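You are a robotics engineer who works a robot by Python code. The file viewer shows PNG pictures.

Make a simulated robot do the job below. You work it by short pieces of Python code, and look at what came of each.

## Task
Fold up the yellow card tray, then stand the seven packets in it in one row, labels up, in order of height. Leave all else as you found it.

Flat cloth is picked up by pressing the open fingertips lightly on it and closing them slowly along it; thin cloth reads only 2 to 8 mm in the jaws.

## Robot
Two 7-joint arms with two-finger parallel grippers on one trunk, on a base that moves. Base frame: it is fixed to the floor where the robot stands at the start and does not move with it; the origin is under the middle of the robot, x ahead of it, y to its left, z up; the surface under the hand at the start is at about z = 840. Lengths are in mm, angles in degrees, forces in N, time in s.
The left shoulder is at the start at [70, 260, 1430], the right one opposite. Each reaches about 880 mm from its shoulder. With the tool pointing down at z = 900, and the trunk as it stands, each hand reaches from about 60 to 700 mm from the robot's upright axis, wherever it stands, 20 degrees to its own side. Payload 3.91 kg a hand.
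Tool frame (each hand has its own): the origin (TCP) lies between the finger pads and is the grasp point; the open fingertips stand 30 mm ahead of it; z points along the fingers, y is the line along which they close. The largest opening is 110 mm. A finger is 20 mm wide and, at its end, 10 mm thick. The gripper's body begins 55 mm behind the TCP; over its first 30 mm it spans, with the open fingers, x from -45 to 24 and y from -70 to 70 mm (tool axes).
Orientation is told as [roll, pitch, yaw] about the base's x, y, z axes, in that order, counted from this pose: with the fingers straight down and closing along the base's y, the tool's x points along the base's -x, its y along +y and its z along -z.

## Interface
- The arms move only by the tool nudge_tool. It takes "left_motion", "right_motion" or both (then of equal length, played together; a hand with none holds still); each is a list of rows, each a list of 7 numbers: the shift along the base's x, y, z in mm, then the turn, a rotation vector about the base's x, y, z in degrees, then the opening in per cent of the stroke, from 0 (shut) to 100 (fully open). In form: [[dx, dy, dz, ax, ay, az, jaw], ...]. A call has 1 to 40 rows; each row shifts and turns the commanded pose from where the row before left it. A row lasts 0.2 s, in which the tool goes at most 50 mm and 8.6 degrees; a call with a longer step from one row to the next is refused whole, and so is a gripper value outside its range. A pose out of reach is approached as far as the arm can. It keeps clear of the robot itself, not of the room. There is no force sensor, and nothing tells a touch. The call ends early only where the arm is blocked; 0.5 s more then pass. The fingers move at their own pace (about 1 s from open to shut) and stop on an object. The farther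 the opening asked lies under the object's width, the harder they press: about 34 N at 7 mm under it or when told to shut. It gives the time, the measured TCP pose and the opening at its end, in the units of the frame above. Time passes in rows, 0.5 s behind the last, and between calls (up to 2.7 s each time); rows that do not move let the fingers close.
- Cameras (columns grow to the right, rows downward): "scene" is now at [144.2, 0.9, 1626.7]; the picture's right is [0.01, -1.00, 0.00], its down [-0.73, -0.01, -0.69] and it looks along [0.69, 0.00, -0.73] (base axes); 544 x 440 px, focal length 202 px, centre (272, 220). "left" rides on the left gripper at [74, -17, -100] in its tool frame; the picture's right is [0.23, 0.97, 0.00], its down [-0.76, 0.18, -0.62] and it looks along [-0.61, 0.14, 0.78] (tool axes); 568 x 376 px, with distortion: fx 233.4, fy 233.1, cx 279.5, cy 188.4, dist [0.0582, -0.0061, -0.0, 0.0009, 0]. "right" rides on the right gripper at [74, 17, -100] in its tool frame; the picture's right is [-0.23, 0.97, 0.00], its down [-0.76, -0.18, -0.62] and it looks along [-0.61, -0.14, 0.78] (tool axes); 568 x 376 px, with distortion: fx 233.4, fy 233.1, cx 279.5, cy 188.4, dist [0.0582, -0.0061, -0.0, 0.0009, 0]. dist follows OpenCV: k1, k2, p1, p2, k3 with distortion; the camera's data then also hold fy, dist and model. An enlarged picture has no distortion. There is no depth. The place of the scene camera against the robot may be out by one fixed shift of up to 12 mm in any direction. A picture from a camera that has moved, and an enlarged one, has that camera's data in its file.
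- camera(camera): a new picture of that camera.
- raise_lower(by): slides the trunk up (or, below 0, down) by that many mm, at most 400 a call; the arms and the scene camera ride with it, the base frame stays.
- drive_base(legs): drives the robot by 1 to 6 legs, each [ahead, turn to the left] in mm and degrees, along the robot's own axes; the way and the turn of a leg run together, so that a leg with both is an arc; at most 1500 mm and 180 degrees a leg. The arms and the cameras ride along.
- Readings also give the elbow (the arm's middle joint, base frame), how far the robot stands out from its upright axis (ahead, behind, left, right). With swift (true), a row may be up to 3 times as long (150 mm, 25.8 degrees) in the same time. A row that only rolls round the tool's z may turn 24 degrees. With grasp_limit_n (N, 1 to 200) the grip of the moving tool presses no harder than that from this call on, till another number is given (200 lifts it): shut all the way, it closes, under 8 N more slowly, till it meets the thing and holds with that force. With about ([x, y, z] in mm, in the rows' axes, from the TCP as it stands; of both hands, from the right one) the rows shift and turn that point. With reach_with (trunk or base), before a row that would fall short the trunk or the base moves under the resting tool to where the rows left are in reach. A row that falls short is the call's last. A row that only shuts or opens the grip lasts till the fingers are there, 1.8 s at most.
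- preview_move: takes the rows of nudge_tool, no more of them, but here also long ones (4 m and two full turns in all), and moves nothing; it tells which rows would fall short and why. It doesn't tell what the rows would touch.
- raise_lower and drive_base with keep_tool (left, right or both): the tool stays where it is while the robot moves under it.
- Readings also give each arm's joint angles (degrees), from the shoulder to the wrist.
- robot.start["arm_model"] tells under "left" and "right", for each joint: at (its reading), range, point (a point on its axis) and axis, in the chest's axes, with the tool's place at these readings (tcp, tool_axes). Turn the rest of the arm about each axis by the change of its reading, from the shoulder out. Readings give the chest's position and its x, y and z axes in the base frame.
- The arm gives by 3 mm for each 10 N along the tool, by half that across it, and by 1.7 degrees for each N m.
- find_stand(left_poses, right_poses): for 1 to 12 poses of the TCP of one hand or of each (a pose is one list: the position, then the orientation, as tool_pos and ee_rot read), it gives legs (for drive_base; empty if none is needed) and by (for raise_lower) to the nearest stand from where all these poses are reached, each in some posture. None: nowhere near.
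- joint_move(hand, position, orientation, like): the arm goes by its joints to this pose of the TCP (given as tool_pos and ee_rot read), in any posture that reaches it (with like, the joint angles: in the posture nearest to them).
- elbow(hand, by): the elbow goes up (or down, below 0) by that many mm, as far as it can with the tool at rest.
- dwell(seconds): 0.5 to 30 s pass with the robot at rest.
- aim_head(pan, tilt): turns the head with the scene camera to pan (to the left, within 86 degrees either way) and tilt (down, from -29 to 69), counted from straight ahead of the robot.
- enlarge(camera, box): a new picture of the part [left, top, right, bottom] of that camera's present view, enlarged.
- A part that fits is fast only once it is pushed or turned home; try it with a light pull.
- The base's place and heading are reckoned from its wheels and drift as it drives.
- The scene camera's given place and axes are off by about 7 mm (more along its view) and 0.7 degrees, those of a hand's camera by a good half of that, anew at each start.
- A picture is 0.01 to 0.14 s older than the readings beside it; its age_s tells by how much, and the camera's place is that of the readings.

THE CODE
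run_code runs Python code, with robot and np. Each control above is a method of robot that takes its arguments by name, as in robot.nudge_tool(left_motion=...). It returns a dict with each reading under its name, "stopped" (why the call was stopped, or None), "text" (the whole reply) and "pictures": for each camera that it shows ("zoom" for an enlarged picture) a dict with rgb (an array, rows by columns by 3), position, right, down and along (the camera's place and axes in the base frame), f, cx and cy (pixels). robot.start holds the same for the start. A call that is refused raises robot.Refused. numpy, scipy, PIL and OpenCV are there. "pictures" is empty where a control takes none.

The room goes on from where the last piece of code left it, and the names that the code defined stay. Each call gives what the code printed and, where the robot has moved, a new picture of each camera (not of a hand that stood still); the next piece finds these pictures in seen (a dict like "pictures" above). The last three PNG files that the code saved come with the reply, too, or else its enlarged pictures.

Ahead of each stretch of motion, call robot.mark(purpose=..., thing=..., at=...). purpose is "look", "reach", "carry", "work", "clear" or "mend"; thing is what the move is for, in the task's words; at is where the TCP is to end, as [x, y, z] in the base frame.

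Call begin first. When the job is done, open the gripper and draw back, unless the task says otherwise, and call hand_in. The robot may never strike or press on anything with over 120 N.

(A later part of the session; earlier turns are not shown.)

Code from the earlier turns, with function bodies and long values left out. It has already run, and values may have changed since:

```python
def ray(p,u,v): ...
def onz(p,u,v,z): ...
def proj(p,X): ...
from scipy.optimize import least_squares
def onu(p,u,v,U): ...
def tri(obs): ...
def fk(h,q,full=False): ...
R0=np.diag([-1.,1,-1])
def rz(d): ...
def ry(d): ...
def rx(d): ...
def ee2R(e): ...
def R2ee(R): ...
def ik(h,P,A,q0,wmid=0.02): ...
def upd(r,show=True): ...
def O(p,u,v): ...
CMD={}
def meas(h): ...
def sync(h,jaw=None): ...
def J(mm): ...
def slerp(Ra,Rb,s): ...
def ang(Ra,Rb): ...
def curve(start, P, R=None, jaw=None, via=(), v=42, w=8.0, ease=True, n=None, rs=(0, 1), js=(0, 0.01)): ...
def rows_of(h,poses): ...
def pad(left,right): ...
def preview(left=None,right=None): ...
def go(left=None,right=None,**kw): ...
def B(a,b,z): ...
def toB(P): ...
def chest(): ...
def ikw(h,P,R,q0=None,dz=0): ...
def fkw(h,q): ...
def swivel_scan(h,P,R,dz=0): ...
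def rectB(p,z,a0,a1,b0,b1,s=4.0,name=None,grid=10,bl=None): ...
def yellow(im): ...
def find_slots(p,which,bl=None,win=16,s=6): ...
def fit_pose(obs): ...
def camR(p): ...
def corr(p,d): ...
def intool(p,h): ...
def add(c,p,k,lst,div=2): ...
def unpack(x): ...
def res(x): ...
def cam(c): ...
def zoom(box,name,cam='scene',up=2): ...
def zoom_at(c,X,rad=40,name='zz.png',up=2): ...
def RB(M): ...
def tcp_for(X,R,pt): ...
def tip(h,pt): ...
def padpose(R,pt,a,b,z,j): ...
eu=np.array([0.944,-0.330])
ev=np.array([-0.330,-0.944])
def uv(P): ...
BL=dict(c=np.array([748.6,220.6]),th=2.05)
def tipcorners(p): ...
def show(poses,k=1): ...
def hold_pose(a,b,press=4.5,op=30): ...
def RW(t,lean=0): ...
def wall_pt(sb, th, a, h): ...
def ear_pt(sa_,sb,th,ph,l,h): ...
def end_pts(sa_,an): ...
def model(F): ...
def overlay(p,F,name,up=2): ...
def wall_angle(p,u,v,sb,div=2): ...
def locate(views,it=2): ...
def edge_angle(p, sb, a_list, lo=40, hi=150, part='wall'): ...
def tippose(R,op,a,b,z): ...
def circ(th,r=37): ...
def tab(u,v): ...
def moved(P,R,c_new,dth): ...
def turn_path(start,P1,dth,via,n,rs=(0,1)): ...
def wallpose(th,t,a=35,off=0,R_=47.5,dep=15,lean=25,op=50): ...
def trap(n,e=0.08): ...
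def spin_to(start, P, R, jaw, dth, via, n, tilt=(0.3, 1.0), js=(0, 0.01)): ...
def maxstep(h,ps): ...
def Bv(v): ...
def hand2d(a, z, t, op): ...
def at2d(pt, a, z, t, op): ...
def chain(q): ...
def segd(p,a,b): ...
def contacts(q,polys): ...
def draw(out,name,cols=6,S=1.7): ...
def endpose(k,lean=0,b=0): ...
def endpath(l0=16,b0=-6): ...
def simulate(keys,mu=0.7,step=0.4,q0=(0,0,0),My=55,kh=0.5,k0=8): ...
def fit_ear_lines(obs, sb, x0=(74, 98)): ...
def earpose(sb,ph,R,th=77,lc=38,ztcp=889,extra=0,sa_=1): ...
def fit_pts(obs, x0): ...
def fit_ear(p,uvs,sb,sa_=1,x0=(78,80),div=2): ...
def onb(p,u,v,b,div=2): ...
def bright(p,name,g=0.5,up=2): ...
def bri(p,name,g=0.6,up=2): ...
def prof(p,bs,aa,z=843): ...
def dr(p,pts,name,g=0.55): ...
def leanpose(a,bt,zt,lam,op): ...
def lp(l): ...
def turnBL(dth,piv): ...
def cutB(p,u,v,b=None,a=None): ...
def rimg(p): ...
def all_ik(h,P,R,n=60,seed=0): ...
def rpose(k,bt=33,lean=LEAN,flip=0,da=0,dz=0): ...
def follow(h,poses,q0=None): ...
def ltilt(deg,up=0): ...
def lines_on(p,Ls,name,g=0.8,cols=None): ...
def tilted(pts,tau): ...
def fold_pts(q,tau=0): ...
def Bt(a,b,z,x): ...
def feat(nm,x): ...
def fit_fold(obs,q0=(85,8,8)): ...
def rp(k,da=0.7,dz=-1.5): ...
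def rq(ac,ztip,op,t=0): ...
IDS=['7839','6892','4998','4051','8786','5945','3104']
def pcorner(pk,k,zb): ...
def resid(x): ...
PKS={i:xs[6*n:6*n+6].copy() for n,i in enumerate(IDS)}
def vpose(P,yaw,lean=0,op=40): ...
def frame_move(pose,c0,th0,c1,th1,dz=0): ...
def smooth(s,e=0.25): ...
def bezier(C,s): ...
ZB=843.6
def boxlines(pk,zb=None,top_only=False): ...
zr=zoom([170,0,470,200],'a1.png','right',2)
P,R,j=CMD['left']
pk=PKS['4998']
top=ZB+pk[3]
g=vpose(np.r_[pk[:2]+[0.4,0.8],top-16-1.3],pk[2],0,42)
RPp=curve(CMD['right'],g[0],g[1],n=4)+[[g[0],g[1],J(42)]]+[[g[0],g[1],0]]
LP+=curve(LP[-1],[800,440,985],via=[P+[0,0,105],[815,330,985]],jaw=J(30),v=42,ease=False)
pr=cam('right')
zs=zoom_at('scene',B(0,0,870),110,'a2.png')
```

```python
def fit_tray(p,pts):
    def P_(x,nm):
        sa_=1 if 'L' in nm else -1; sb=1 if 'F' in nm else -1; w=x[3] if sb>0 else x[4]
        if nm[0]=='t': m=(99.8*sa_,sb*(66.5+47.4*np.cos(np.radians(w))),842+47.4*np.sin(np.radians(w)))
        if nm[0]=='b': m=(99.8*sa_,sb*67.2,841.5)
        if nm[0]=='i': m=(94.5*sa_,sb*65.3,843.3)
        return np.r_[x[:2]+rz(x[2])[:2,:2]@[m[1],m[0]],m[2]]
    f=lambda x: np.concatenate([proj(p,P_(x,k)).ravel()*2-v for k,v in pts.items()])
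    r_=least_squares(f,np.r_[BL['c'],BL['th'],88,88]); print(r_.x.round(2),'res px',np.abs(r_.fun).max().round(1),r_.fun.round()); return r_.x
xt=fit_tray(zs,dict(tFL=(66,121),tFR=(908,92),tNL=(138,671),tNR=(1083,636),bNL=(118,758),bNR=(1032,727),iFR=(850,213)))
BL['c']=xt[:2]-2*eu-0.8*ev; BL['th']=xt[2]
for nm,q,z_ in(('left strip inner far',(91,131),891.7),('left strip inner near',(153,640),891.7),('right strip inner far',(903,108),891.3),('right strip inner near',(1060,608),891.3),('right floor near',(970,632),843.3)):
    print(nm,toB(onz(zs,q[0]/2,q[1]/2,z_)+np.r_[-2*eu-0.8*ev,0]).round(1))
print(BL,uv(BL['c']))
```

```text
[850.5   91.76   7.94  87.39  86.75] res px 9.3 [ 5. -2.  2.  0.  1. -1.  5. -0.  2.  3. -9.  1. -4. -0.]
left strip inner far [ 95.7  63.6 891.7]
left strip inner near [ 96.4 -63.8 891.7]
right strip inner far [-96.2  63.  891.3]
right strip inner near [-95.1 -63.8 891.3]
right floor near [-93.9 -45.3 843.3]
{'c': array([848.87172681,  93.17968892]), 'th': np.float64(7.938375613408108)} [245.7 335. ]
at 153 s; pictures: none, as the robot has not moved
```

```python
LP_,TP_=116.0,24.8
def obstacles(skip=None):
    Ob={}
    for i,pk in PKS.items():
        if i!=skip: Ob[i]=(np.r_[pk[:2],ZB+pk[3]/2],rz(pk[2]),np.array([LP_/2,TP_/2,pk[3]/2]))
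    M=rz(BL['th'])
    Ob['wN']=(B(0,-67.5,865.5),M,np.array([2,103,24.5])); Ob['wF']=(B(0,67.5,865.5),M,np.array([2,103,24.5]))
    Ob['wL']=(B(99.8,0,866.5),M,np.array([67,5,25.5])); Ob['wR']=(B(-99.8,0,866.5),M,np.array([67,5,25.5]))
    Mt=rz(-19.3)
    Ob['wall']=(np.r_[tab(547,500),1100],Mt,np.array([50,900,600]))
    Ob['sign']=(np.r_[tab(300,923),975],Mt,np.array([45,200,134])); Ob['sign2']=(np.r_[tab(215,923),890],Mt,np.array([65,200,50]))
    Ob['rimL']=(np.r_[tab(280,510),848],Mt,np.array([210,4,8]))
    return Ob
HP=[(x_,s*(y_),z_) for x_ in(-10,0,10) for s in(1,-1) for y_,z_ in((0,30),(10,30),(10,20),(14,11),(15,-5),(18,-20),(19,-45))]
BODY=np.array([(x_,y_,z_) for x_ in(-22,22) for y_ in(-55,-27,0,27,55) for z_ in(-55,-110)]+[(-45,y_,z_) for y_ in(-15,15) for z_ in(-73,-105)]+[(82+dx,17+dy,-110+dz) for dx in(-20,20) for dy in(-18,18) for dz in(-20,20)]+[(65*np.cos(t_),65*np.sin(t_),z_) for t_ in np.arange(0,6.28,0.785) for z_ in(-170,-260)],float)
def hand_pts(op): return np.r_[np.array([(x_,y_+np.sign(y_ if y_ else (1 if k%14<7 else -1))*op/2,z_) for k,(x_,y_,z_) in enumerate(HP)],float),BODY]
def held_pts(h,depth,off=0):
    return np.array([(off+x_,y_,30-depth+h*f) for x_ in np.linspace(-LP_/2,LP_/2,9) for y_ in(-TP_/2,0,TP_/2) for f in(1,0.75,0.5,0.25,0)])
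def dists(pose,pts,Ob):
    X=pose[0]+pts@pose[1].T; o={}
    for k,(c_,M,hs) in Ob.items():
        d=np.abs((X-c_)@M)-hs; o[k]=(np.linalg.norm(np.maximum(d,0),axis=1)+np.minimum(d.max(1),0)).min()
    return o
def hop_curve(A,Bp,s0,h0,h1,s1,rs=(0.15,0.85),N=60):
    U=np.array([0,0,1.]); X=[A[0]+U*s0*t_ for t_ in np.linspace(0,1,6)[:-1]]
    Rs=[A[1]]*5
    for t_ in np.linspace(0,1,N):
        X.append(bezier([A[0]+U*s0,A[0]+U*(s0+h0),Bp[0]+U*(s1+h1),Bp[0]+U*s1],t_)); Rs.append(slerp(A[1],Bp[1],float(np.clip((t_-rs[0])/(rs[1]-rs[0]),0,1))))
    X+=[Bp[0]+U*s1*t_ for t_ in np.linspace(1,0,6)[1:]]; Rs+=[Bp[1]]*5
    return np.array(X),Rs
def plan_hop(A,Bp,pts,Ob,margin=10,S0=(0,20,40,60,80),S1=(0,20,40,60),H=(15,40,70,100,140),rs=(0.15,0.85)):
    dA,dB=dists(A,pts,Ob),dists(Bp,pts,Ob); need={k:min(margin,dA[k]-0.7,dB[k]-0.7) for k in Ob}
    cands=[]
    for s0 in S0:
        for s1 in S1:
            for h0 in H:
                for h1 in H:
                    Cc=[A[0]+[0,0,s0],A[0]+[0,0,s0+h0],Bp[0]+[0,0,s1+h1],Bp[0]+[0,0,s1]]
                    X=np.array([bezier(Cc,t_) for t_ in np.linspace(0,1,15)])
                    cands.append((s0+s1+np.linalg.norm(np.diff(X,axis=0),axis=1).sum()+300/h0+300/h1,s0,h0,h1,s1))
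    for c_ in sorted(cands):
        X,Rs=hop_curve(A,Bp,*c_[1:],rs=rs,N=40); ok=True
        for k_ in np.argsort(np.abs(np.arange(len(X))%7-3),kind='stable'):
            d=dists([X[k_],Rs[k_]],pts,Ob)
            far=min(np.linalg.norm((X[k_]-A[0])[:2]),np.linalg.norm((X[k_]-Bp[0])[:2]))
            if any(d[k]<min(margin,need[k]+0.35*far) for k in Ob): ok=False; break
        if ok: return c_
    return None
def rows_along(X,Rs,jaw,v=42,w=8.0,v0=12,v1=7,acc=14):
    ds=np.linalg.norm(np.diff(X,axis=0),axis=1); da=np.array([ang(a_,b_) for a_,b_ in zip(Rs[:-1],Rs[1:])])
    c_=np.r_[0,np.cumsum(np.maximum(ds,da*v/w)+1e-9)]; Lc=c_[-1]
    g=np.linspace(0,Lc,600); sp=np.minimum(v,np.minimum(np.sqrt(v0**2*0.5+2*acc*g),np.sqrt(v1**2*0.3+2*acc*0.7*(Lc-g))))
    T=np.r_[0,np.cumsum(np.diff(g)/((sp[1:]+sp[:-1])/2))]; n=int(np.ceil(T[-1])); out=[]
    for i in range(1,n+1):
        s=np.interp(np.interp(T[-1]*i/n,T,g),c_,np.arange(len(X))); k=min(int(s),len(X)-2); f=s-k
        out.append([X[k]*(1-f)+X[k+1]*f,slerp(Rs[k],Rs[k+1],f),jaw(i/n) if callable(jaw) else jaw])
    return out
def report(ps,pts,Ob):
    D=[dists(p,pts,Ob) for p in ps]; print('rows',len(ps),'max step',maxstep('right',ps),'top tip z',round(max(p[0][2] for p in ps)-30),{k:round(min(d[k] for d in D),1) for k in Ob if min(d[k] for d in D)<25})
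def inhand(i):
    Pm,Rm=meas('right'); pk=PKS[i]; off=(np.r_[pk[:2],Pm[2]]-Pm)@Rm[:,0]; depth=ZB+pk[3]-(Pm[2]-30); return off,depth
off,depth=inhand('4998'); print(off,depth)
def slotpose(i,a_,off,depth,dz=0,flip=0,b_=0,op=0):
    R=RB(rz(180*flip)); return [B(a_,b_,843.3+PKS[i][3]-depth+30+dz)-off*R[:,0],R,J(op)]
OFFS=np.array([0.2,0.9,-1.7])
tgt=slotpose('4998',-19,off,depth); tgt[0]=tgt[0]+OFFS+[0,0,-0.5]
Ob=obstacles('4998'); pts=np.r_[hand_pts(24.2),held_pts(PKS['4998'][3],depth,off)]
c_=plan_hop(CMD['right'],tgt,pts,Ob); print(c_)
RPp=rows_along(*hop_curve(CMD['right'],tgt,*c_[1:]),0); report(RPp,pts,Ob); preview(right=RPp)
```

```text
0.8630097207822921 15.364775298750601
(np.float64(477.0367576903343), 40, 140, 100, 40)
rows 14 max step (np.float64(41.9), np.float64(4.22)) top tip z 1041 {'7839': np.float64(15.6), '6892': np.float64(12.9), '4051': np.float64(10.4), 'wN': np.float64(7.8), 'wF': np.float64(7.2), 'wall': np.float64(24.3)}
14 rows: every row is in reach
at 153 s; pictures: scene
```

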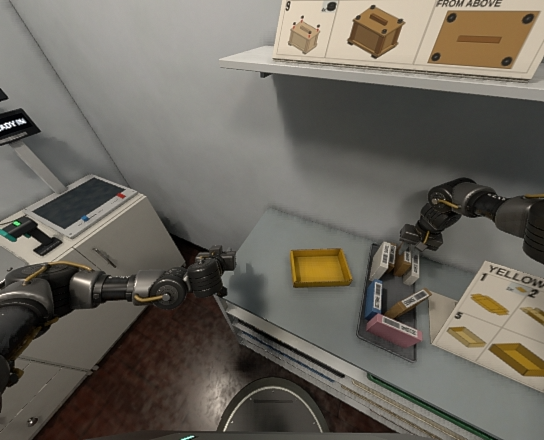

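```python
robot.mark(purpose='carry',thing='packet 4998',at=[float(x_) for x_ in tgt[0]])
r=go(right=RPp)
print('tip',toB(tip('right',[0,0,30])).round(1))
pr=cam('right'); bri(pr,'a1.png',0.8)
zs=zoom_at('scene',B(0,0,890),110,'a2.png'); bri(zs,'a2.png',0.8)
```

```text
t 156.5 stopped None
  left [800.7 437.9 985.1] [ -0.1 -52.2   7.8] 30.1 [53, 37, -98, 116, 20, -81, 78]
  right [851.5  75.6 940.3] [ 0.  -0.1  8.1] 24.2 [84, 20, -114, 80, -64, -1, 149]
  chest [282.1, 213.2, 1360.9] [280.1, 213.4, 5.3]
  err left [ 0.7 -2.1  0.1] [-0.  -0.2 -0.1]
  err right [-1.1  0.2 -0.2] [ 0.  -0.1  0.2]
tip [-17.8   0.2 910.3]
at 157 s; pictures: scene, right, a1.png, a2.png
```

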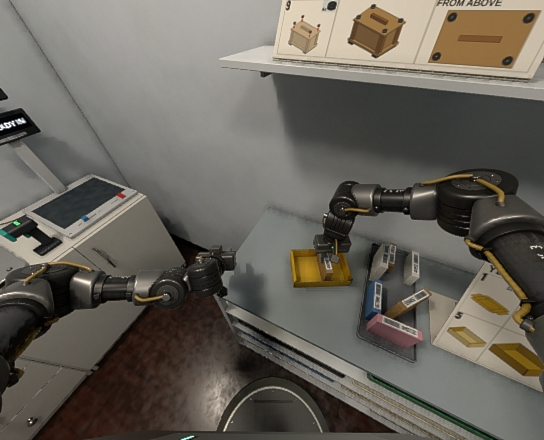

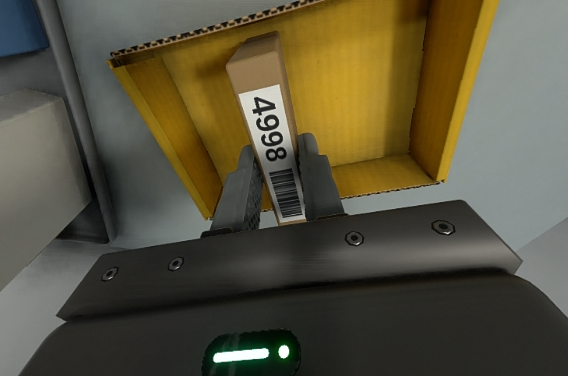

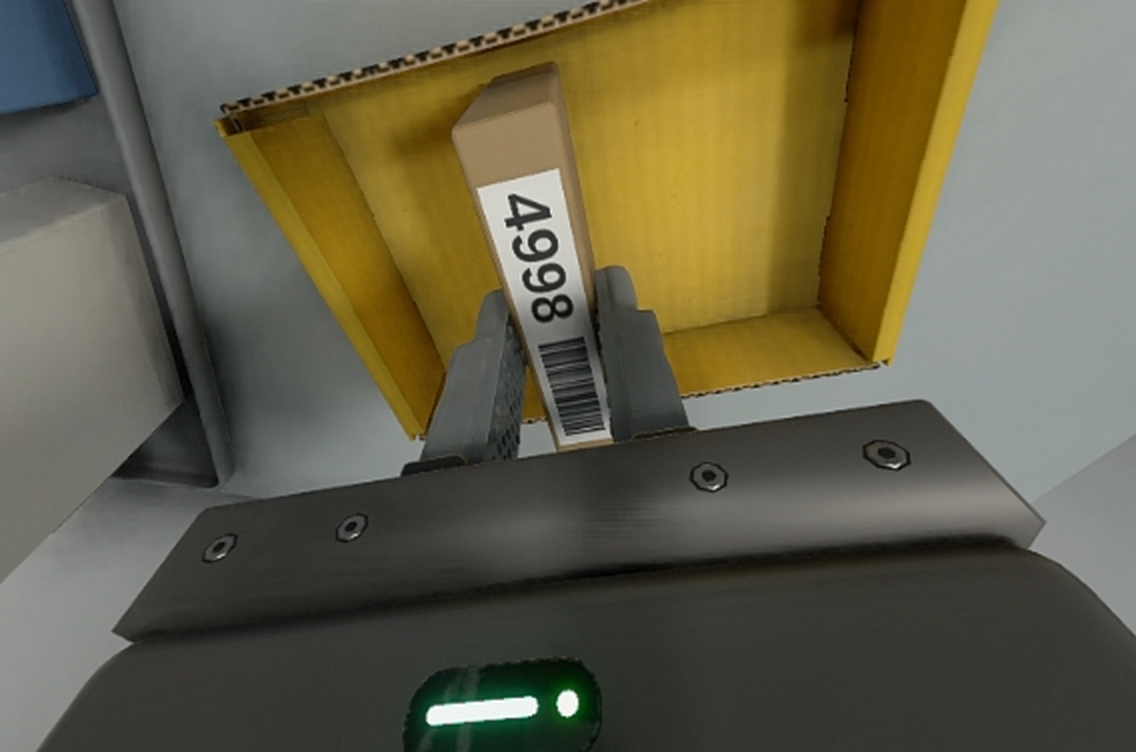

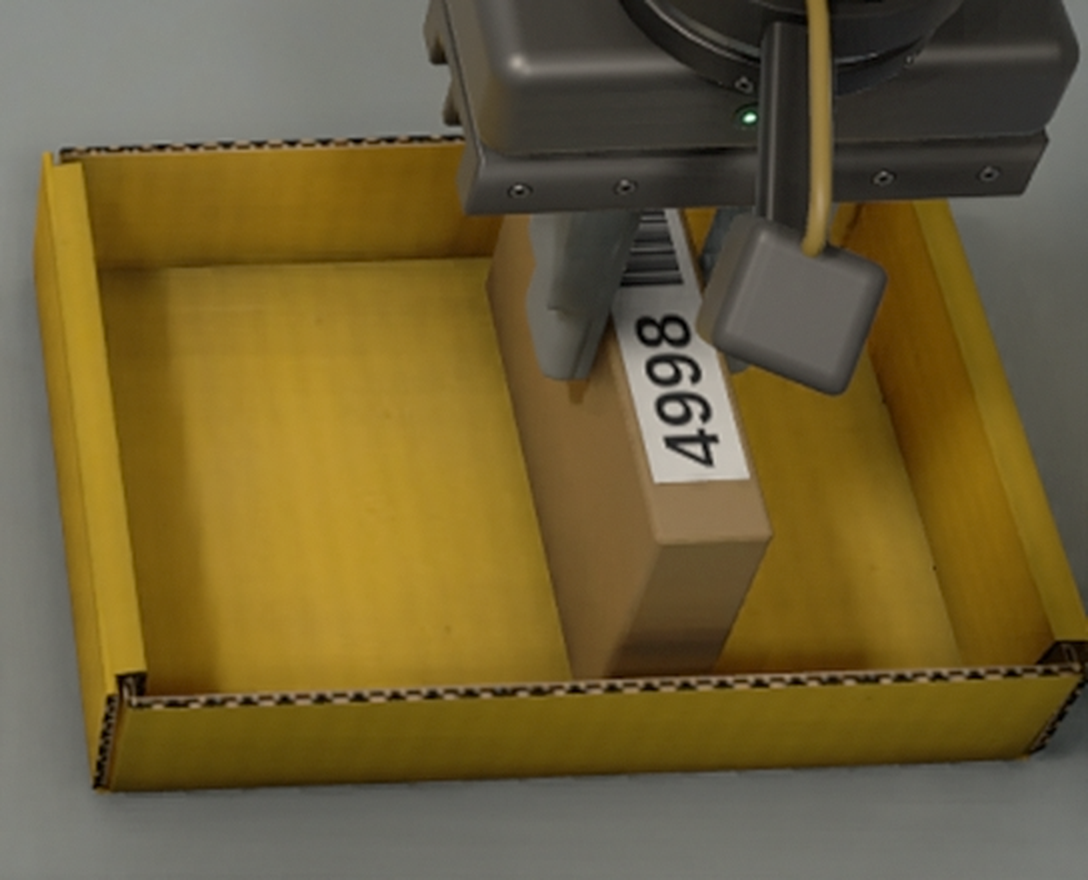

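```python
P,R,j=CMD['right']
def update_placed(i,off):
    Pm,Rm=meas('right'); tp=Pm+30*Rm[:,2]; xh=Rm[:,0]*[1,1,0]; xh/=np.linalg.norm(xh); c_=tp+off*xh
    PKS[i][:2]=c_[:2]; PKS[i][2]=np.degrees(np.arctan2(-xh[1],-xh[0])); print(i,'now at',toB(c_).round(1)[:2],'yaw',round(PKS[i][2]-BL['th'],1))
update_placed('4998',off)
rel=[[P-[0,0,1.5],R,0],[P-[0,0,1.5],R,J(36)]]
def graspose(i,depth,along=0,lean=0,flip=0,op=38,dz=0):
    pk=PKS[i]; d_=rz(pk[2])[:2,0]
    R=rz(pk[2])@ry(-lean)@R0@rz(180*flip); tp=np.r_[pk[:2]+along*d_,ZB+pk[3]-depth+dz]
    return [tp-30*R[:,2],R,J(op)]
g=graspose('6892',13,24,4,op=36); hov=[g[0]+[0,0,28],g[1],g[2]]
Ob=obstacles(); pts=hand_pts(36)
c_=plan_hop(rel[-1],hov,pts,Ob,S0=(10,20),S1=(0,20,40)); print(c_)
RPp=rel+rows_along(*hop_curve(rel[-1],hov,*c_[1:]),J(36),v1=12); report(RPp,pts,Ob); print({k:round(v,1) for k,v in dists(g,pts,Ob).items() if v<30})
preview(right=RPp)
```

```text
4998 now at [-17.8  -0.6] yaw 0.2
(np.float64(375.3877050266133), 20, 40, 100, 20)
rows 14 max step (np.float64(39.1), np.float64(4.46)) top tip z 983 {'7839': np.float64(12.7), '6892': np.float64(15.4), '4998': np.float64(5.2), 'wall': np.float64(18.0)}
{'7839': np.float64(11.7), '6892': np.float64(5.6), 'wall': np.float64(18.0)}
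14 rows: every row is in reach
at 157 s; pictures: scene
```

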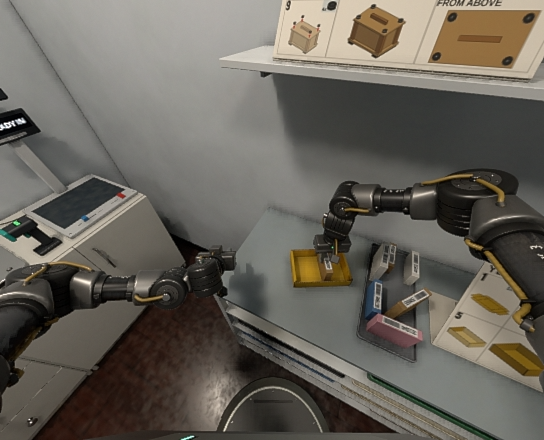

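```python
robot.mark(purpose='clear',thing='packet 4998',at=[float(x_) for x_ in P])
r=go(right=RPp[:1])
robot.mark(purpose='reach',thing='packet 6892',at=[float(x_) for x_ in g[0]])
r=go(right=RPp[1:])
zr=zoom([150,0,450,200],'a1.png','right',2)
lines_on(zr,sum([boxlines(PKS[i],top_only=True) for i in('6892','4051','7839')],[]),'a1.png',cols=[(255,0,255)])
zs=zoom_at('scene',B(0,0,890),110,'a2.png'); lines_on(zs,boxlines(PKS['4998']),'a2.png',cols=[(255,0,255)])
print('tip uv',uv(tip('right',[0,0,30])),'wanted',uv(g[0]+30*g[1][:,2]))
```

```text
t 156.9 stopped None
  left [801.9 437.3 985. ] [ -0.1 -52.2   7.8] 30.1 [53, 37, -98, 116, 20, -81, 78]
  right [851.9  75.7 940. ] [-0.1 -0.1  8.1] 24.2 [84, 20, -114, 80, -64, -1, 149]
  chest [282.0, 213.6, 1360.9] [280.1, 213.4, 5.3]
  err left [ 1.9 -2.7  0. ] [-0.  -0.2 -0.1]
  err right [-0.7  0.3  1. ] [-0.1 -0.1  0.2]
t 160.2 stopped None
  left [802.1 436.9 985. ] [ -0.1 -52.2   7.8] 30.1 [54, 37, -98, 116, 18, -80, 80]
  right [ 940.1 -196.9  941.4] [  0.1  -3.9 -21. ] 36.4 [83, 37, -118, 52, -58, 11, 137]
  chest [280.8, 214.8, 1362.2] [280.1, 213.4, 5.3]
  err left [ 2.1 -3.1  0. ] [-0.  -0.2 -0.1]
  err right [ 1.1 -1.4  2. ] [0.1 0.1 0.1]
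tip uv [429.6 578.8] wanted [428.1 577.8]
at 160 s; pictures: scene, right, a1.png, a2.png
```

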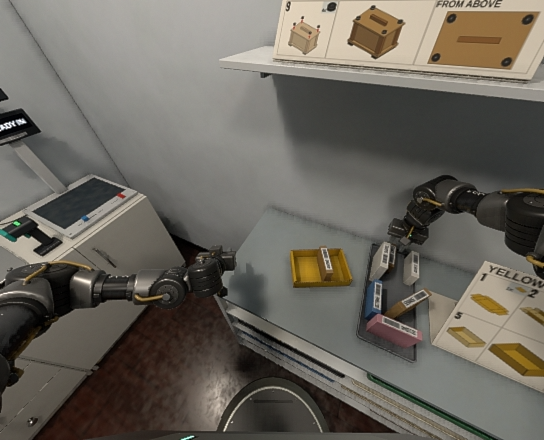

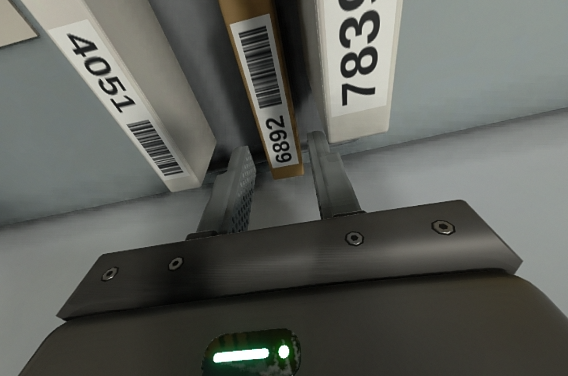

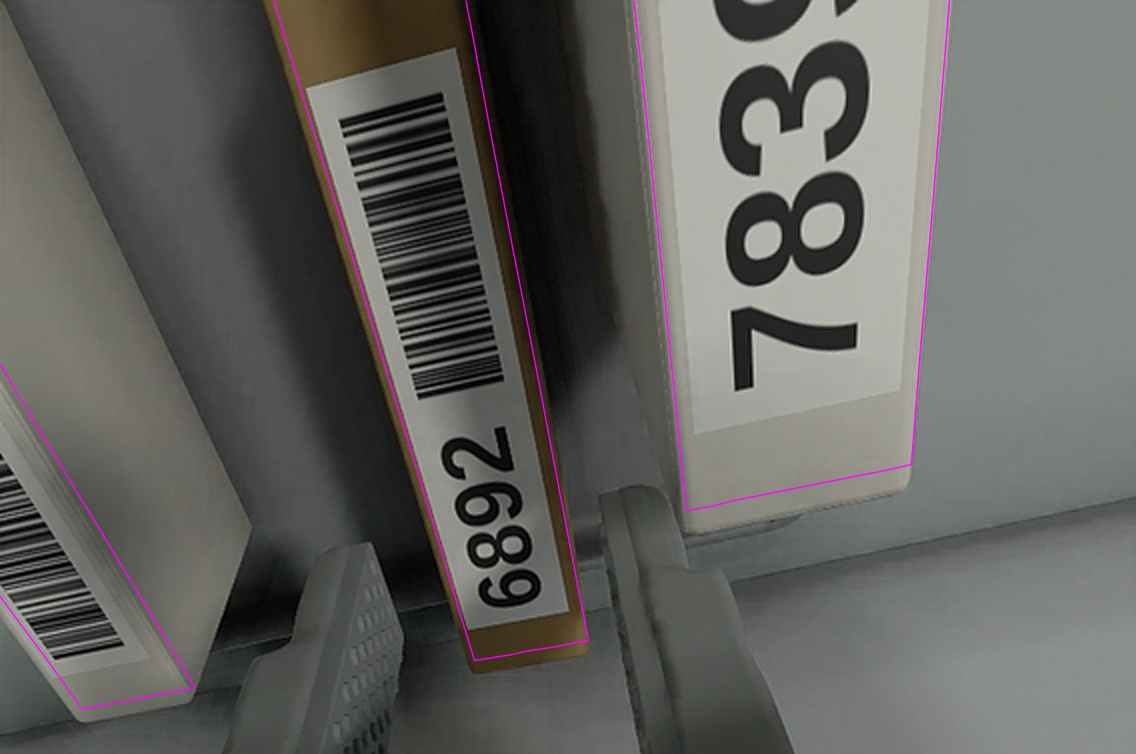

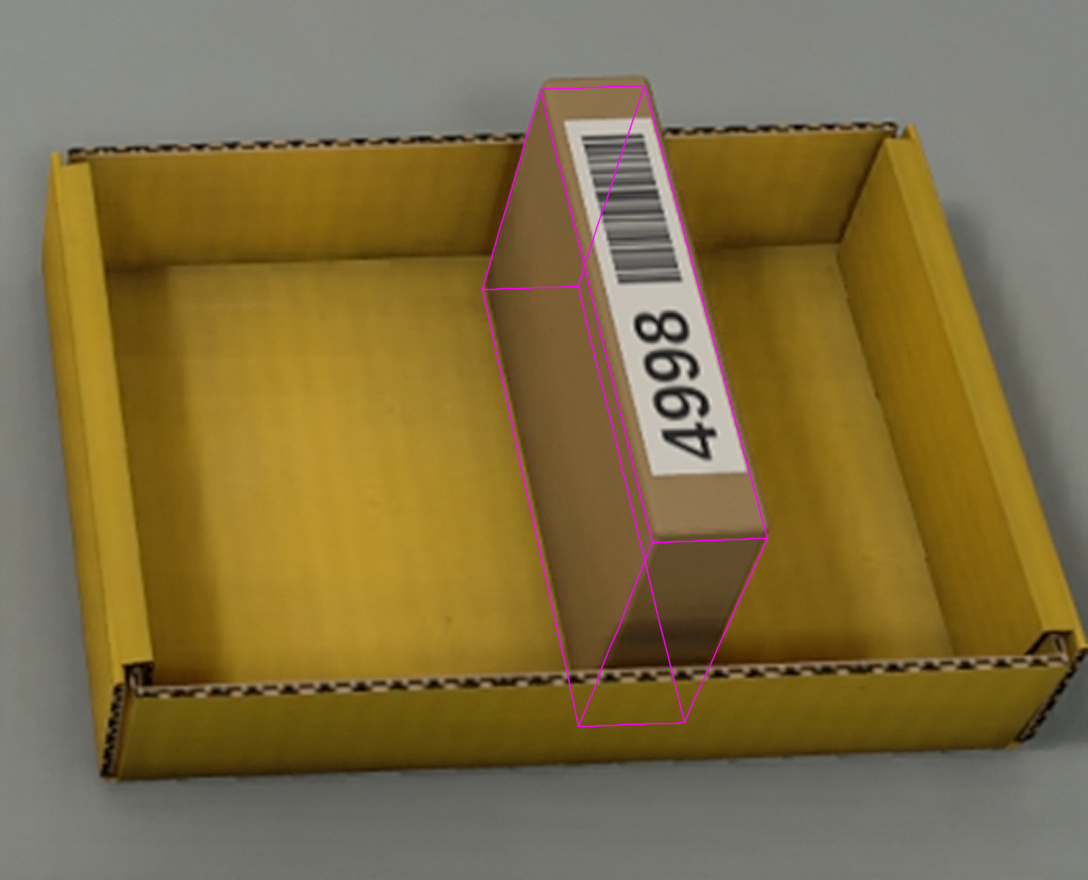

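```python
DZ=-2.7
def errR(): return meas('right')[0]-CMD['right'][0]
e_=errR(); gp=g[0]-e_*[0.8,0.8,0.8]
RPp=curve(CMD['right'],gp,g[1],n=3)+[[gp,g[1],g[2]],[gp,g[1],0]]
r=go(right=RPp)
def inhand(i):
    Pm,Rm=meas('right'); pk=PKS[i]; tp=Pm+30*Rm[:,2]; xh=Rm[:,0]*[1,1,0]; xh/=np.linalg.norm(xh)
    return (np.r_[pk[:2],tp[2]]-tp)@xh, ZB+pk[3]-tp[2]
off,depth=inhand('6892'); print(off,depth)
def slotpose(i,a_,off,depth,dz=0,flip=0,b_=0,op=0,lean=0):
    R=RB(ry(-lean)@rz(180*flip)); xh=RB(rz(180*flip))[:,0]
    return [B(a_,b_,ZB+DZ+PKS[i][3]-depth+dz)-off*xh-30*R[:,2],R,J(op)]
def held_pts(h,depth,off=0,lean=0):
    Q=np.array([(off+x_,y_,-depth+h*f) for x_ in np.linspace(-LP_/2,LP_/2,9) for y_ in(-TP_/2,0,TP_/2) for f in(1,0.75,0.5,0.25,0)])
    return Q@R0.T@(ry(-lean)@R0)+[0,0,30]
tgt=slotpose('6892',69,off,depth,dz=8,lean=4); tgt[0]=tgt[0]+[0.8,0,0]
Ob=obstacles('6892'); pts=np.r_[hand_pts(24.2),held_pts(PKS['6892'][3],depth,off,4)]
c_=plan_hop(CMD['right'],tgt,pts,Ob,margin=12,S0=(40,60,80,100),S1=(20,40,60)); print(c_)
RPp=rows_along(*hop_curve(CMD['right'],tgt,*c_[1:]),0); report(RPp,pts,Ob); preview(right=RPp)
```

```text
t 162.3 stopped None
  left [801.9 437.  985.2] [ -0.1 -52.2   7.8] 30.1 [54, 37, -98, 116, 18, -80, 80]
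  right [ 938.4 -195.1  909.8] [  0.1  -3.9 -20.9] 24.1 [79, 35, -117, 48, -56, 12, 136]
  chest [280.6, 214.9, 1362.2] [280.1, 213.4, 5.3]
  err left [ 1.9 -3.   0.2] [-0.  -0.2 -0.1]
  err right [ 0.2 -0.8  0.1] [0.1 0.1 0.2]
23.22626963079978 14.56112957506923
(np.float64(563.2232854588566), 100, 70, 100, 40)
rows 16 max step (np.float64(41.9), np.float64(4.11)) top tip z 1019 {'7839': np.float64(10.5), '4998': np.float64(24.0), 'wN': np.float64(8.3), 'wF': np.float64(6.7), 'wL': np.float64(3.8), 'wall': np.float64(19.1)}
16 rows: every row is in reach
at 162 s; pictures: scene, right
```

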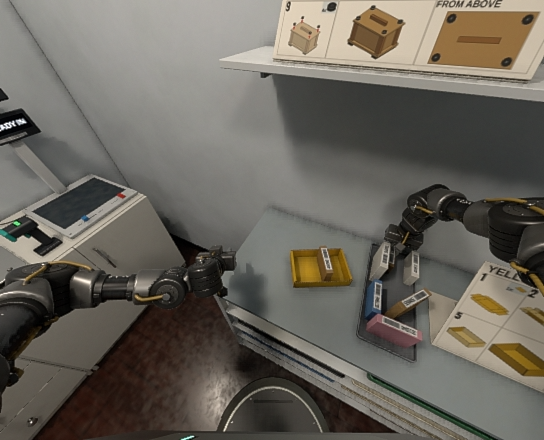

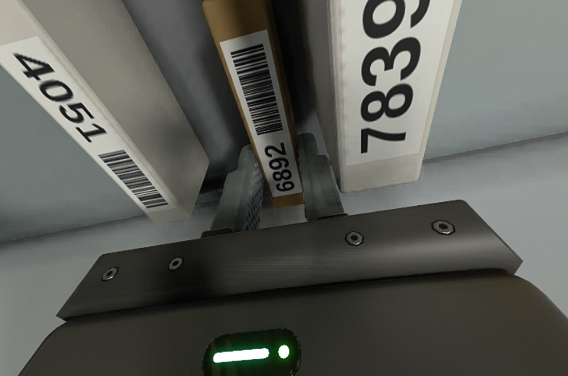

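```python
print([toB(onz(pr,u_/2,v_/2,z_)).round(1) for u_,v_,z_ in((874,358,891.7),(962,0,891.7),(818,305,843),(847,100,843),(222,105,889.4),(885,363,889.4),(326,112,843),(445,370,843))])
tgt=slotpose('6892',68.3,off,depth,dz=0,lean=4); tgt[0]=tgt[0]+[0.8,0,0]
c_=plan_hop(CMD['right'],tgt,pts,Ob,margin=12,S0=(80,100),S1=(40,60)); print(c_)
RPp=rows_along(*hop_curve(CMD['right'],tgt,*c_[1:]),0); report(RPp,pts,Ob)
```

```text
[array([ 94.5,  63.6, 891.7]), array([ 93.4, -47.6, 891.7]), array([ 94.1,  67.2, 843. ]), array([ 93.4, -19.7, 843. ]), array([-101.4,  -68.6,  889.4]), array([100.5,  69.2, 889.4]), array([-95.2, -58.4, 843. ]), array([-97. ,  65.6, 843. ])]
(np.float64(563.5154908660908), 100, 70, 100, 40)
rows 16 max step (np.float64(42.0), np.float64(4.09)) top tip z 1017 {'7839': np.float64(10.5), '4998': np.float64(17.1), 'wN': np.float64(8.3), 'wF': np.float64(6.7), 'wL': np.float64(3.5), 'wall': np.float64(19.1)}
at 162 s; pictures: none, as the robot has not moved
```

```python
BL['c']=B(-1.2,0.8,0)[:2]
Ob=obstacles('6892')
tgt=slotpose('6892',68.5,off,depth,dz=0,lean=4); tgt[0]=tgt[0]+[0.8,0,0]
RPp=rows_along(*hop_curve(CMD['right'],tgt,100,70,100,40),0); report(RPp,pts,Ob)
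robot.mark(purpose='carry',thing='packet 6892',at=[float(x_) for x_ in tgt[0]])
r=go(right=RPp)
print('tip',toB(tip('right',[0,0,30])).round(1))
pr=cam('right'); bri(pr,'a1.png',0.8)
zs=zoom_at('scene',B(30,0,880),80,'a2.png'); bri(zs,'a2.png',0.8)
```

```text
rows 16 max step (np.float64(41.9), np.float64(4.1)) top tip z 1017 {'7839': np.float64(10.5), '4998': np.float64(17.1), 'wN': np.float64(8.3), 'wF': np.float64(6.7), 'wL': np.float64(3.4), 'wall': np.float64(19.1)}
t 165.9 stopped None
  left [801.1 437.6 985.4] [ -0.1 -52.2   7.8] 30.1 [53, 37, -98, 116, 19, -81, 79]
  right [860.8 162.3 909.3] [-0.2 -3.8  8. ] 24.1 [80, 7, -114, 68, -62, -4, 151]
  chest [279.6, 213.4, 1361.0] [280.1, 213.4, 5.3]
  err left [ 1.1 -2.4  0.4] [-0.  -0.2 -0.1]
  err right [-1.3 -0.6  2.2] [-0.2  0.2  0. ]
tip [ 67.9  22.5 879.4]
at 166 s; pictures: scene, right, a1.png, a2.png
```

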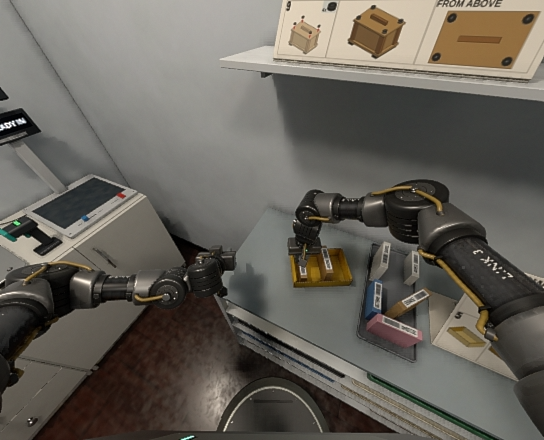

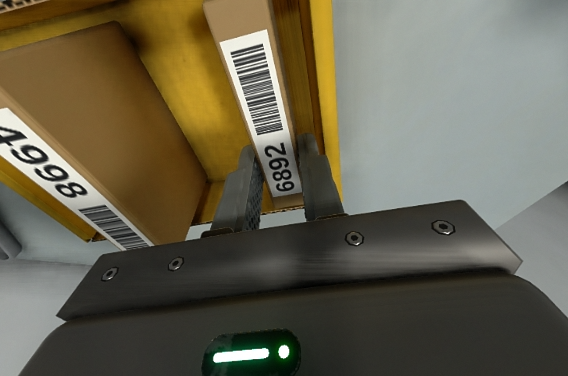

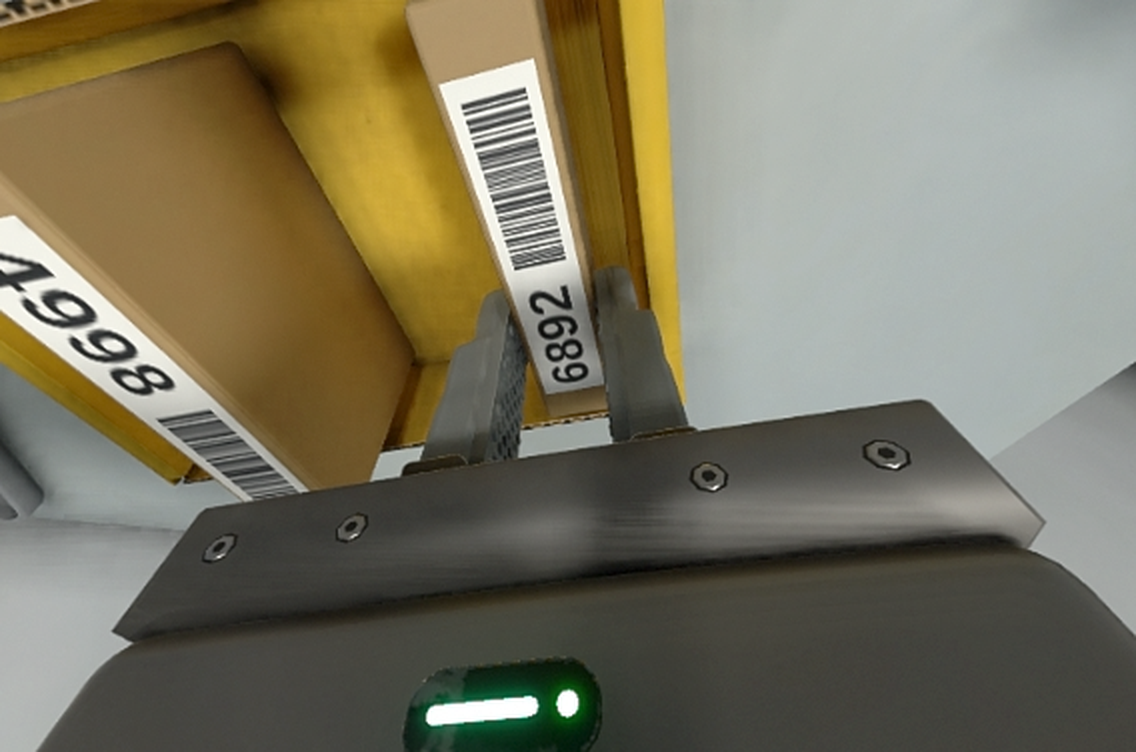

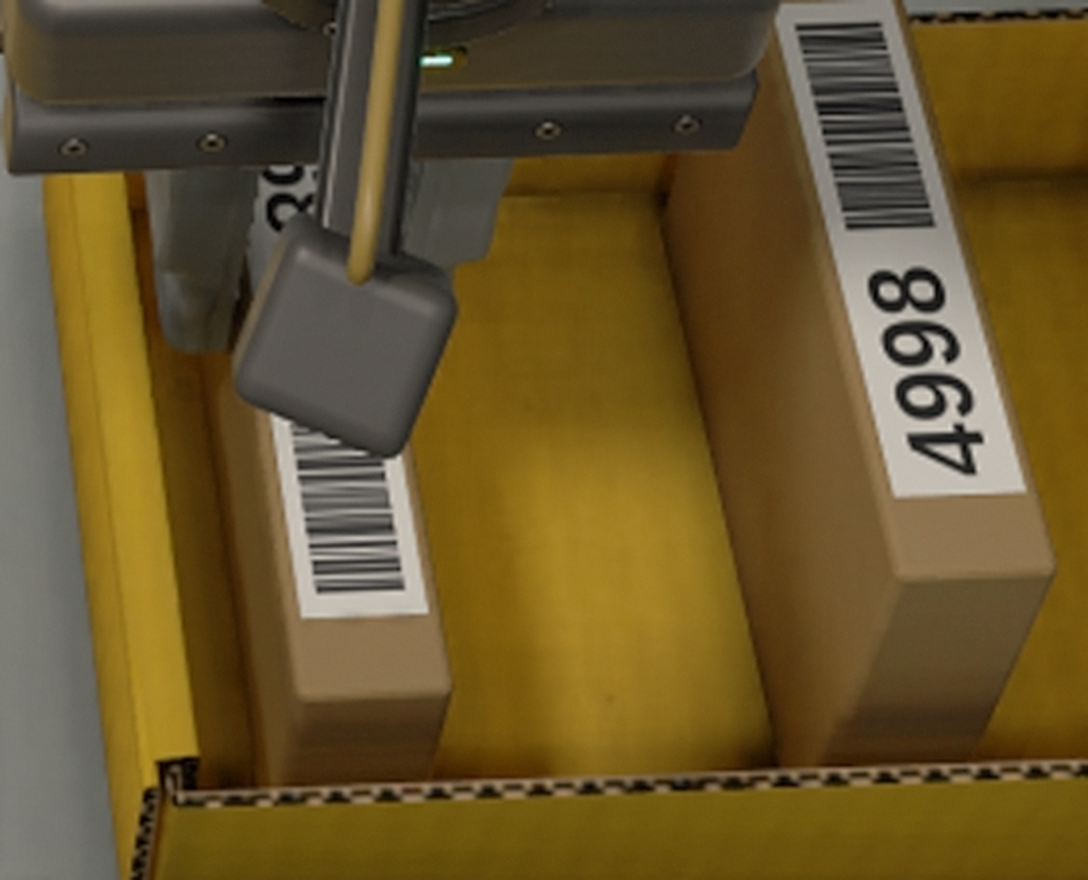

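```python
P,R,j=CMD['right']; z_before=meas('right')[0][2]
update_placed('6892',off)
rel=[[P-[0,0,1.5],R,0],[P-[0,0,1.5],R,J(29.5)]]
g=graspose('4051',10,0,0,op=38); hov=[g[0]+[0,0,22],g[1],g[2]]
Ob=obstacles(); pts=hand_pts(29.5)
c_=plan_hop(rel[-1],hov,pts,Ob,margin=13,S0=(25,40,60),S1=(0,20,40)); print(c_)
RPp=rel+rows_along(*hop_curve(rel[-1],hov,*c_[1:]),lambda f: J(29.5) if f<0.3 else J(38),v1=12); report(RPp[2:],hand_pts(30),Ob); report(RPp[6:],hand_pts(38),Ob)
robot.mark(purpose='clear',thing='packet 6892',at=[float(x_) for x_ in P+[0,0,25]])
r=go(right=RPp[:1]); print('sank',round(z_before-meas('right')[0][2],1))
robot.mark(purpose='reach',thing='packet 4051',at=[float(x_) for x_ in g[0]])
r=go(right=RPp[1:])
pr=cam('right'); lines_on(pr,sum([boxlines(PKS[i],top_only=True) for i in('4051','7839')],[]),'a1.png',cols=[(255,0,255)])
zs=zoom_at('scene',B(0,0,890),110,'a2.png'); lines_on(zs,boxlines(PKS['4998'],top_only=True)+boxlines(PKS['6892'],top_only=True),'a2.png',cols=[(255,0,255)])
```

```text
6892 now at [67.9 -0.7] yaw 0.1
(np.float64(492.7828762634168), 25, 100, 70, 0)
rows 15 max step (np.float64(39.4), np.float64(3.62)) top tip z 973 {'7839': np.float64(13.4), '6892': np.float64(2.1), '4998': np.float64(21.3), '4051': np.float64(12.3), 'wL': np.float64(1.4), 'sign': np.float64(24.3)}
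rows 11 max step (np.float64(136.6), np.float64(7.26)) top tip z 973 {'7839': np.float64(12.1), '4051': np.float64(13.7), 'sign': np.float64(24.3)}
t 166.3 stopped None
  left [801.3 437.7 985.3] [ -0.1 -52.2   8. ] 30.1 [53, 37, -98, 116, 19, -81, 79]
  right [860.8 162.2 909.3] [-0.2 -3.8  8. ] 24.1 [80, 7, -114, 68, -62, -4, 150]
  chest [279.6, 213.5, 1360.9] [280.1, 213.4, 5.3]
  err left [ 1.3 -2.3  0.3] [-0.  -0.2  0.1]
  err right [-1.3 -0.7  3.7] [-0.2  0.2  0. ]
sank 0.0
t 170.2 stopped None
  left [801.  436.3 985.8] [ -0.2 -52.1   7.9] 30.1 [53, 37, -96, 116, 19, -81, 78]
  right [ 877.1 -253.4  950.1] [  0.1   0.1 -19.9] 37.9 [86, 48, -119, 64, -60, 11, 135]
  chest [280.8, 214.4, 1358.7] [280.1, 213.4, 5.3]
  err left [ 1.  -3.7  0.8] [-0.1 -0.1 -0.1]
  err right [-0.3  0.6  2.4] [0.1 0.1 0.5]
at 170 s; pictures: scene, right, a1.png, a2.png
```

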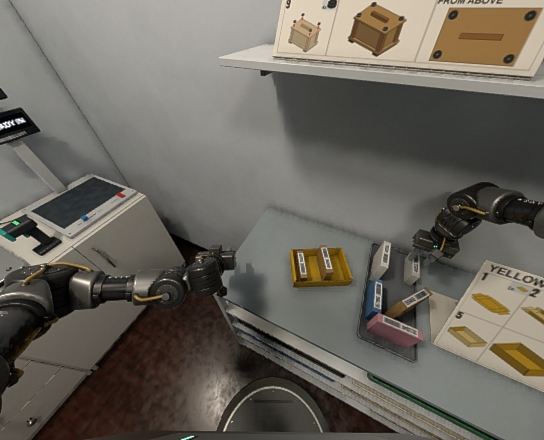

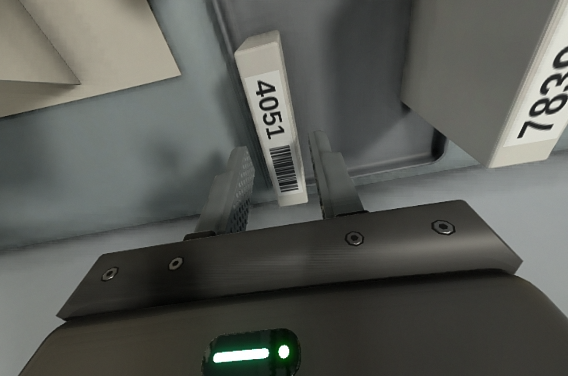

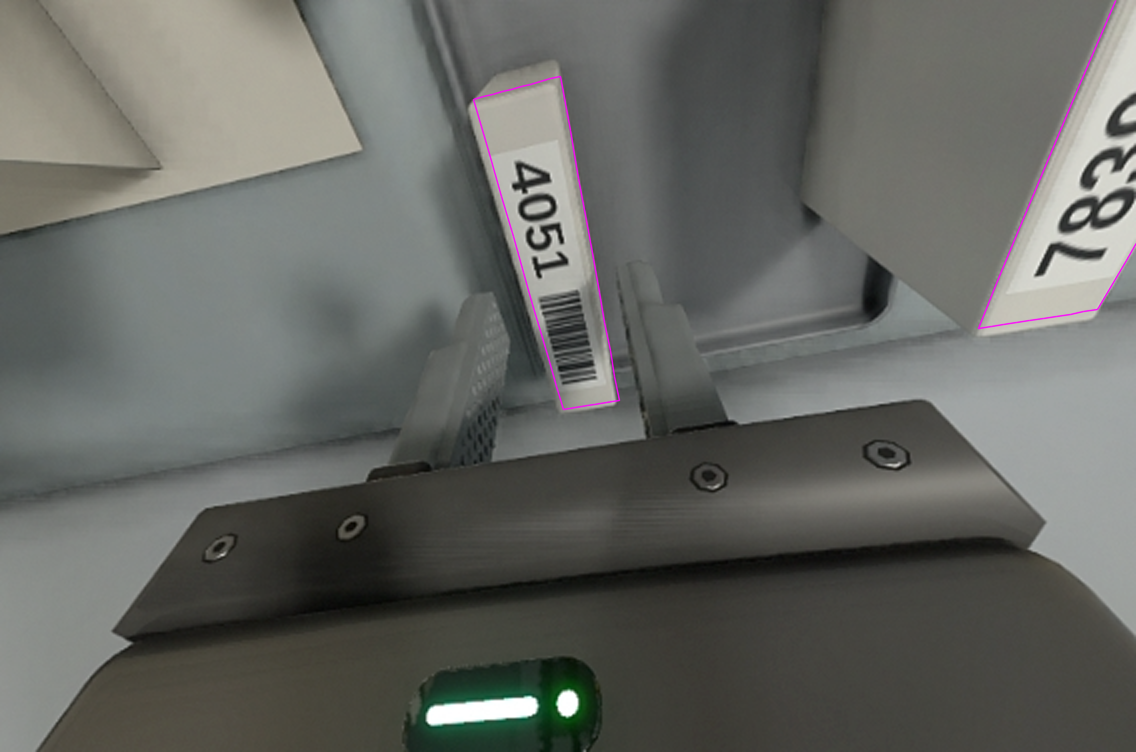

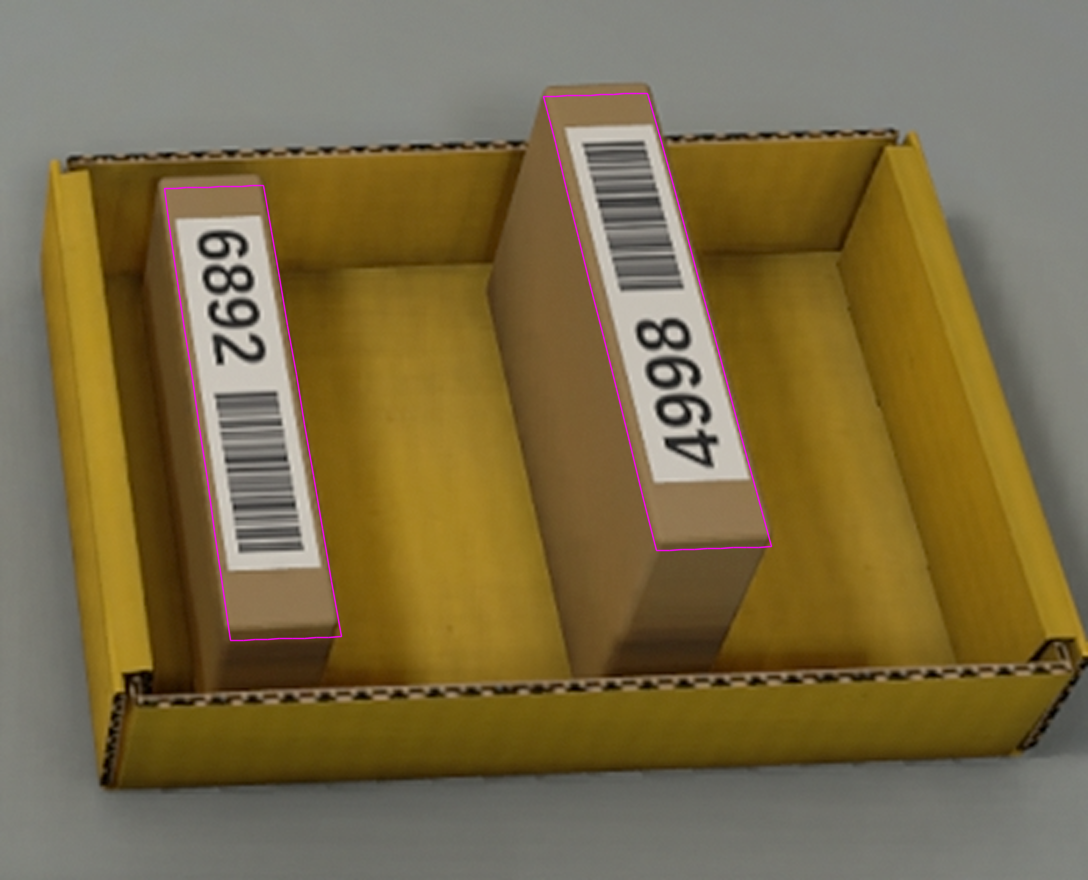

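```python
DZ=-0.8
gp=g[0]+[0.6,-0.9,-1.2]
RPp=curve(CMD['right'],gp,g[1],n=3)+[[gp,g[1],g[2]],[gp,g[1],0]]
r=go(right=RPp,grasp_limit_n=22)
off,depth=inhand('4051'); print(off,depth)
pr=cam('right'); lines_on(pr,boxlines(PKS['4051'],top_only=True),'a1.png',cols=[(255,0,255)])
zs=zoom_at('scene',tip('right',[0,0,25]),30,'a2.png'); bri(zs,'a2.png',0.7)
```

```text
t 172.3 stopped None
  left [801.  436.1 985.9] [ -0.2 -52.1   7.9] 30.1 [53, 37, -96, 116, 19, -81, 78]
  right [ 877.3 -255.6  926.1] [  0.    0.1 -19.9] 24.2 [83, 47, -119, 61, -58, 11, 134]
  chest [280.7, 214.3, 1358.7] [280.1, 213.4, 5.3]
  err left [ 1.  -3.9  0.9] [-0.1 -0.1 -0.1]
  err right [-0.7 -0.7  1.6] [0.  0.1 0.5]
0.3828720775300688 9.58598498616277
at 172 s; pictures: scene, right, a1.png, a2.png
```

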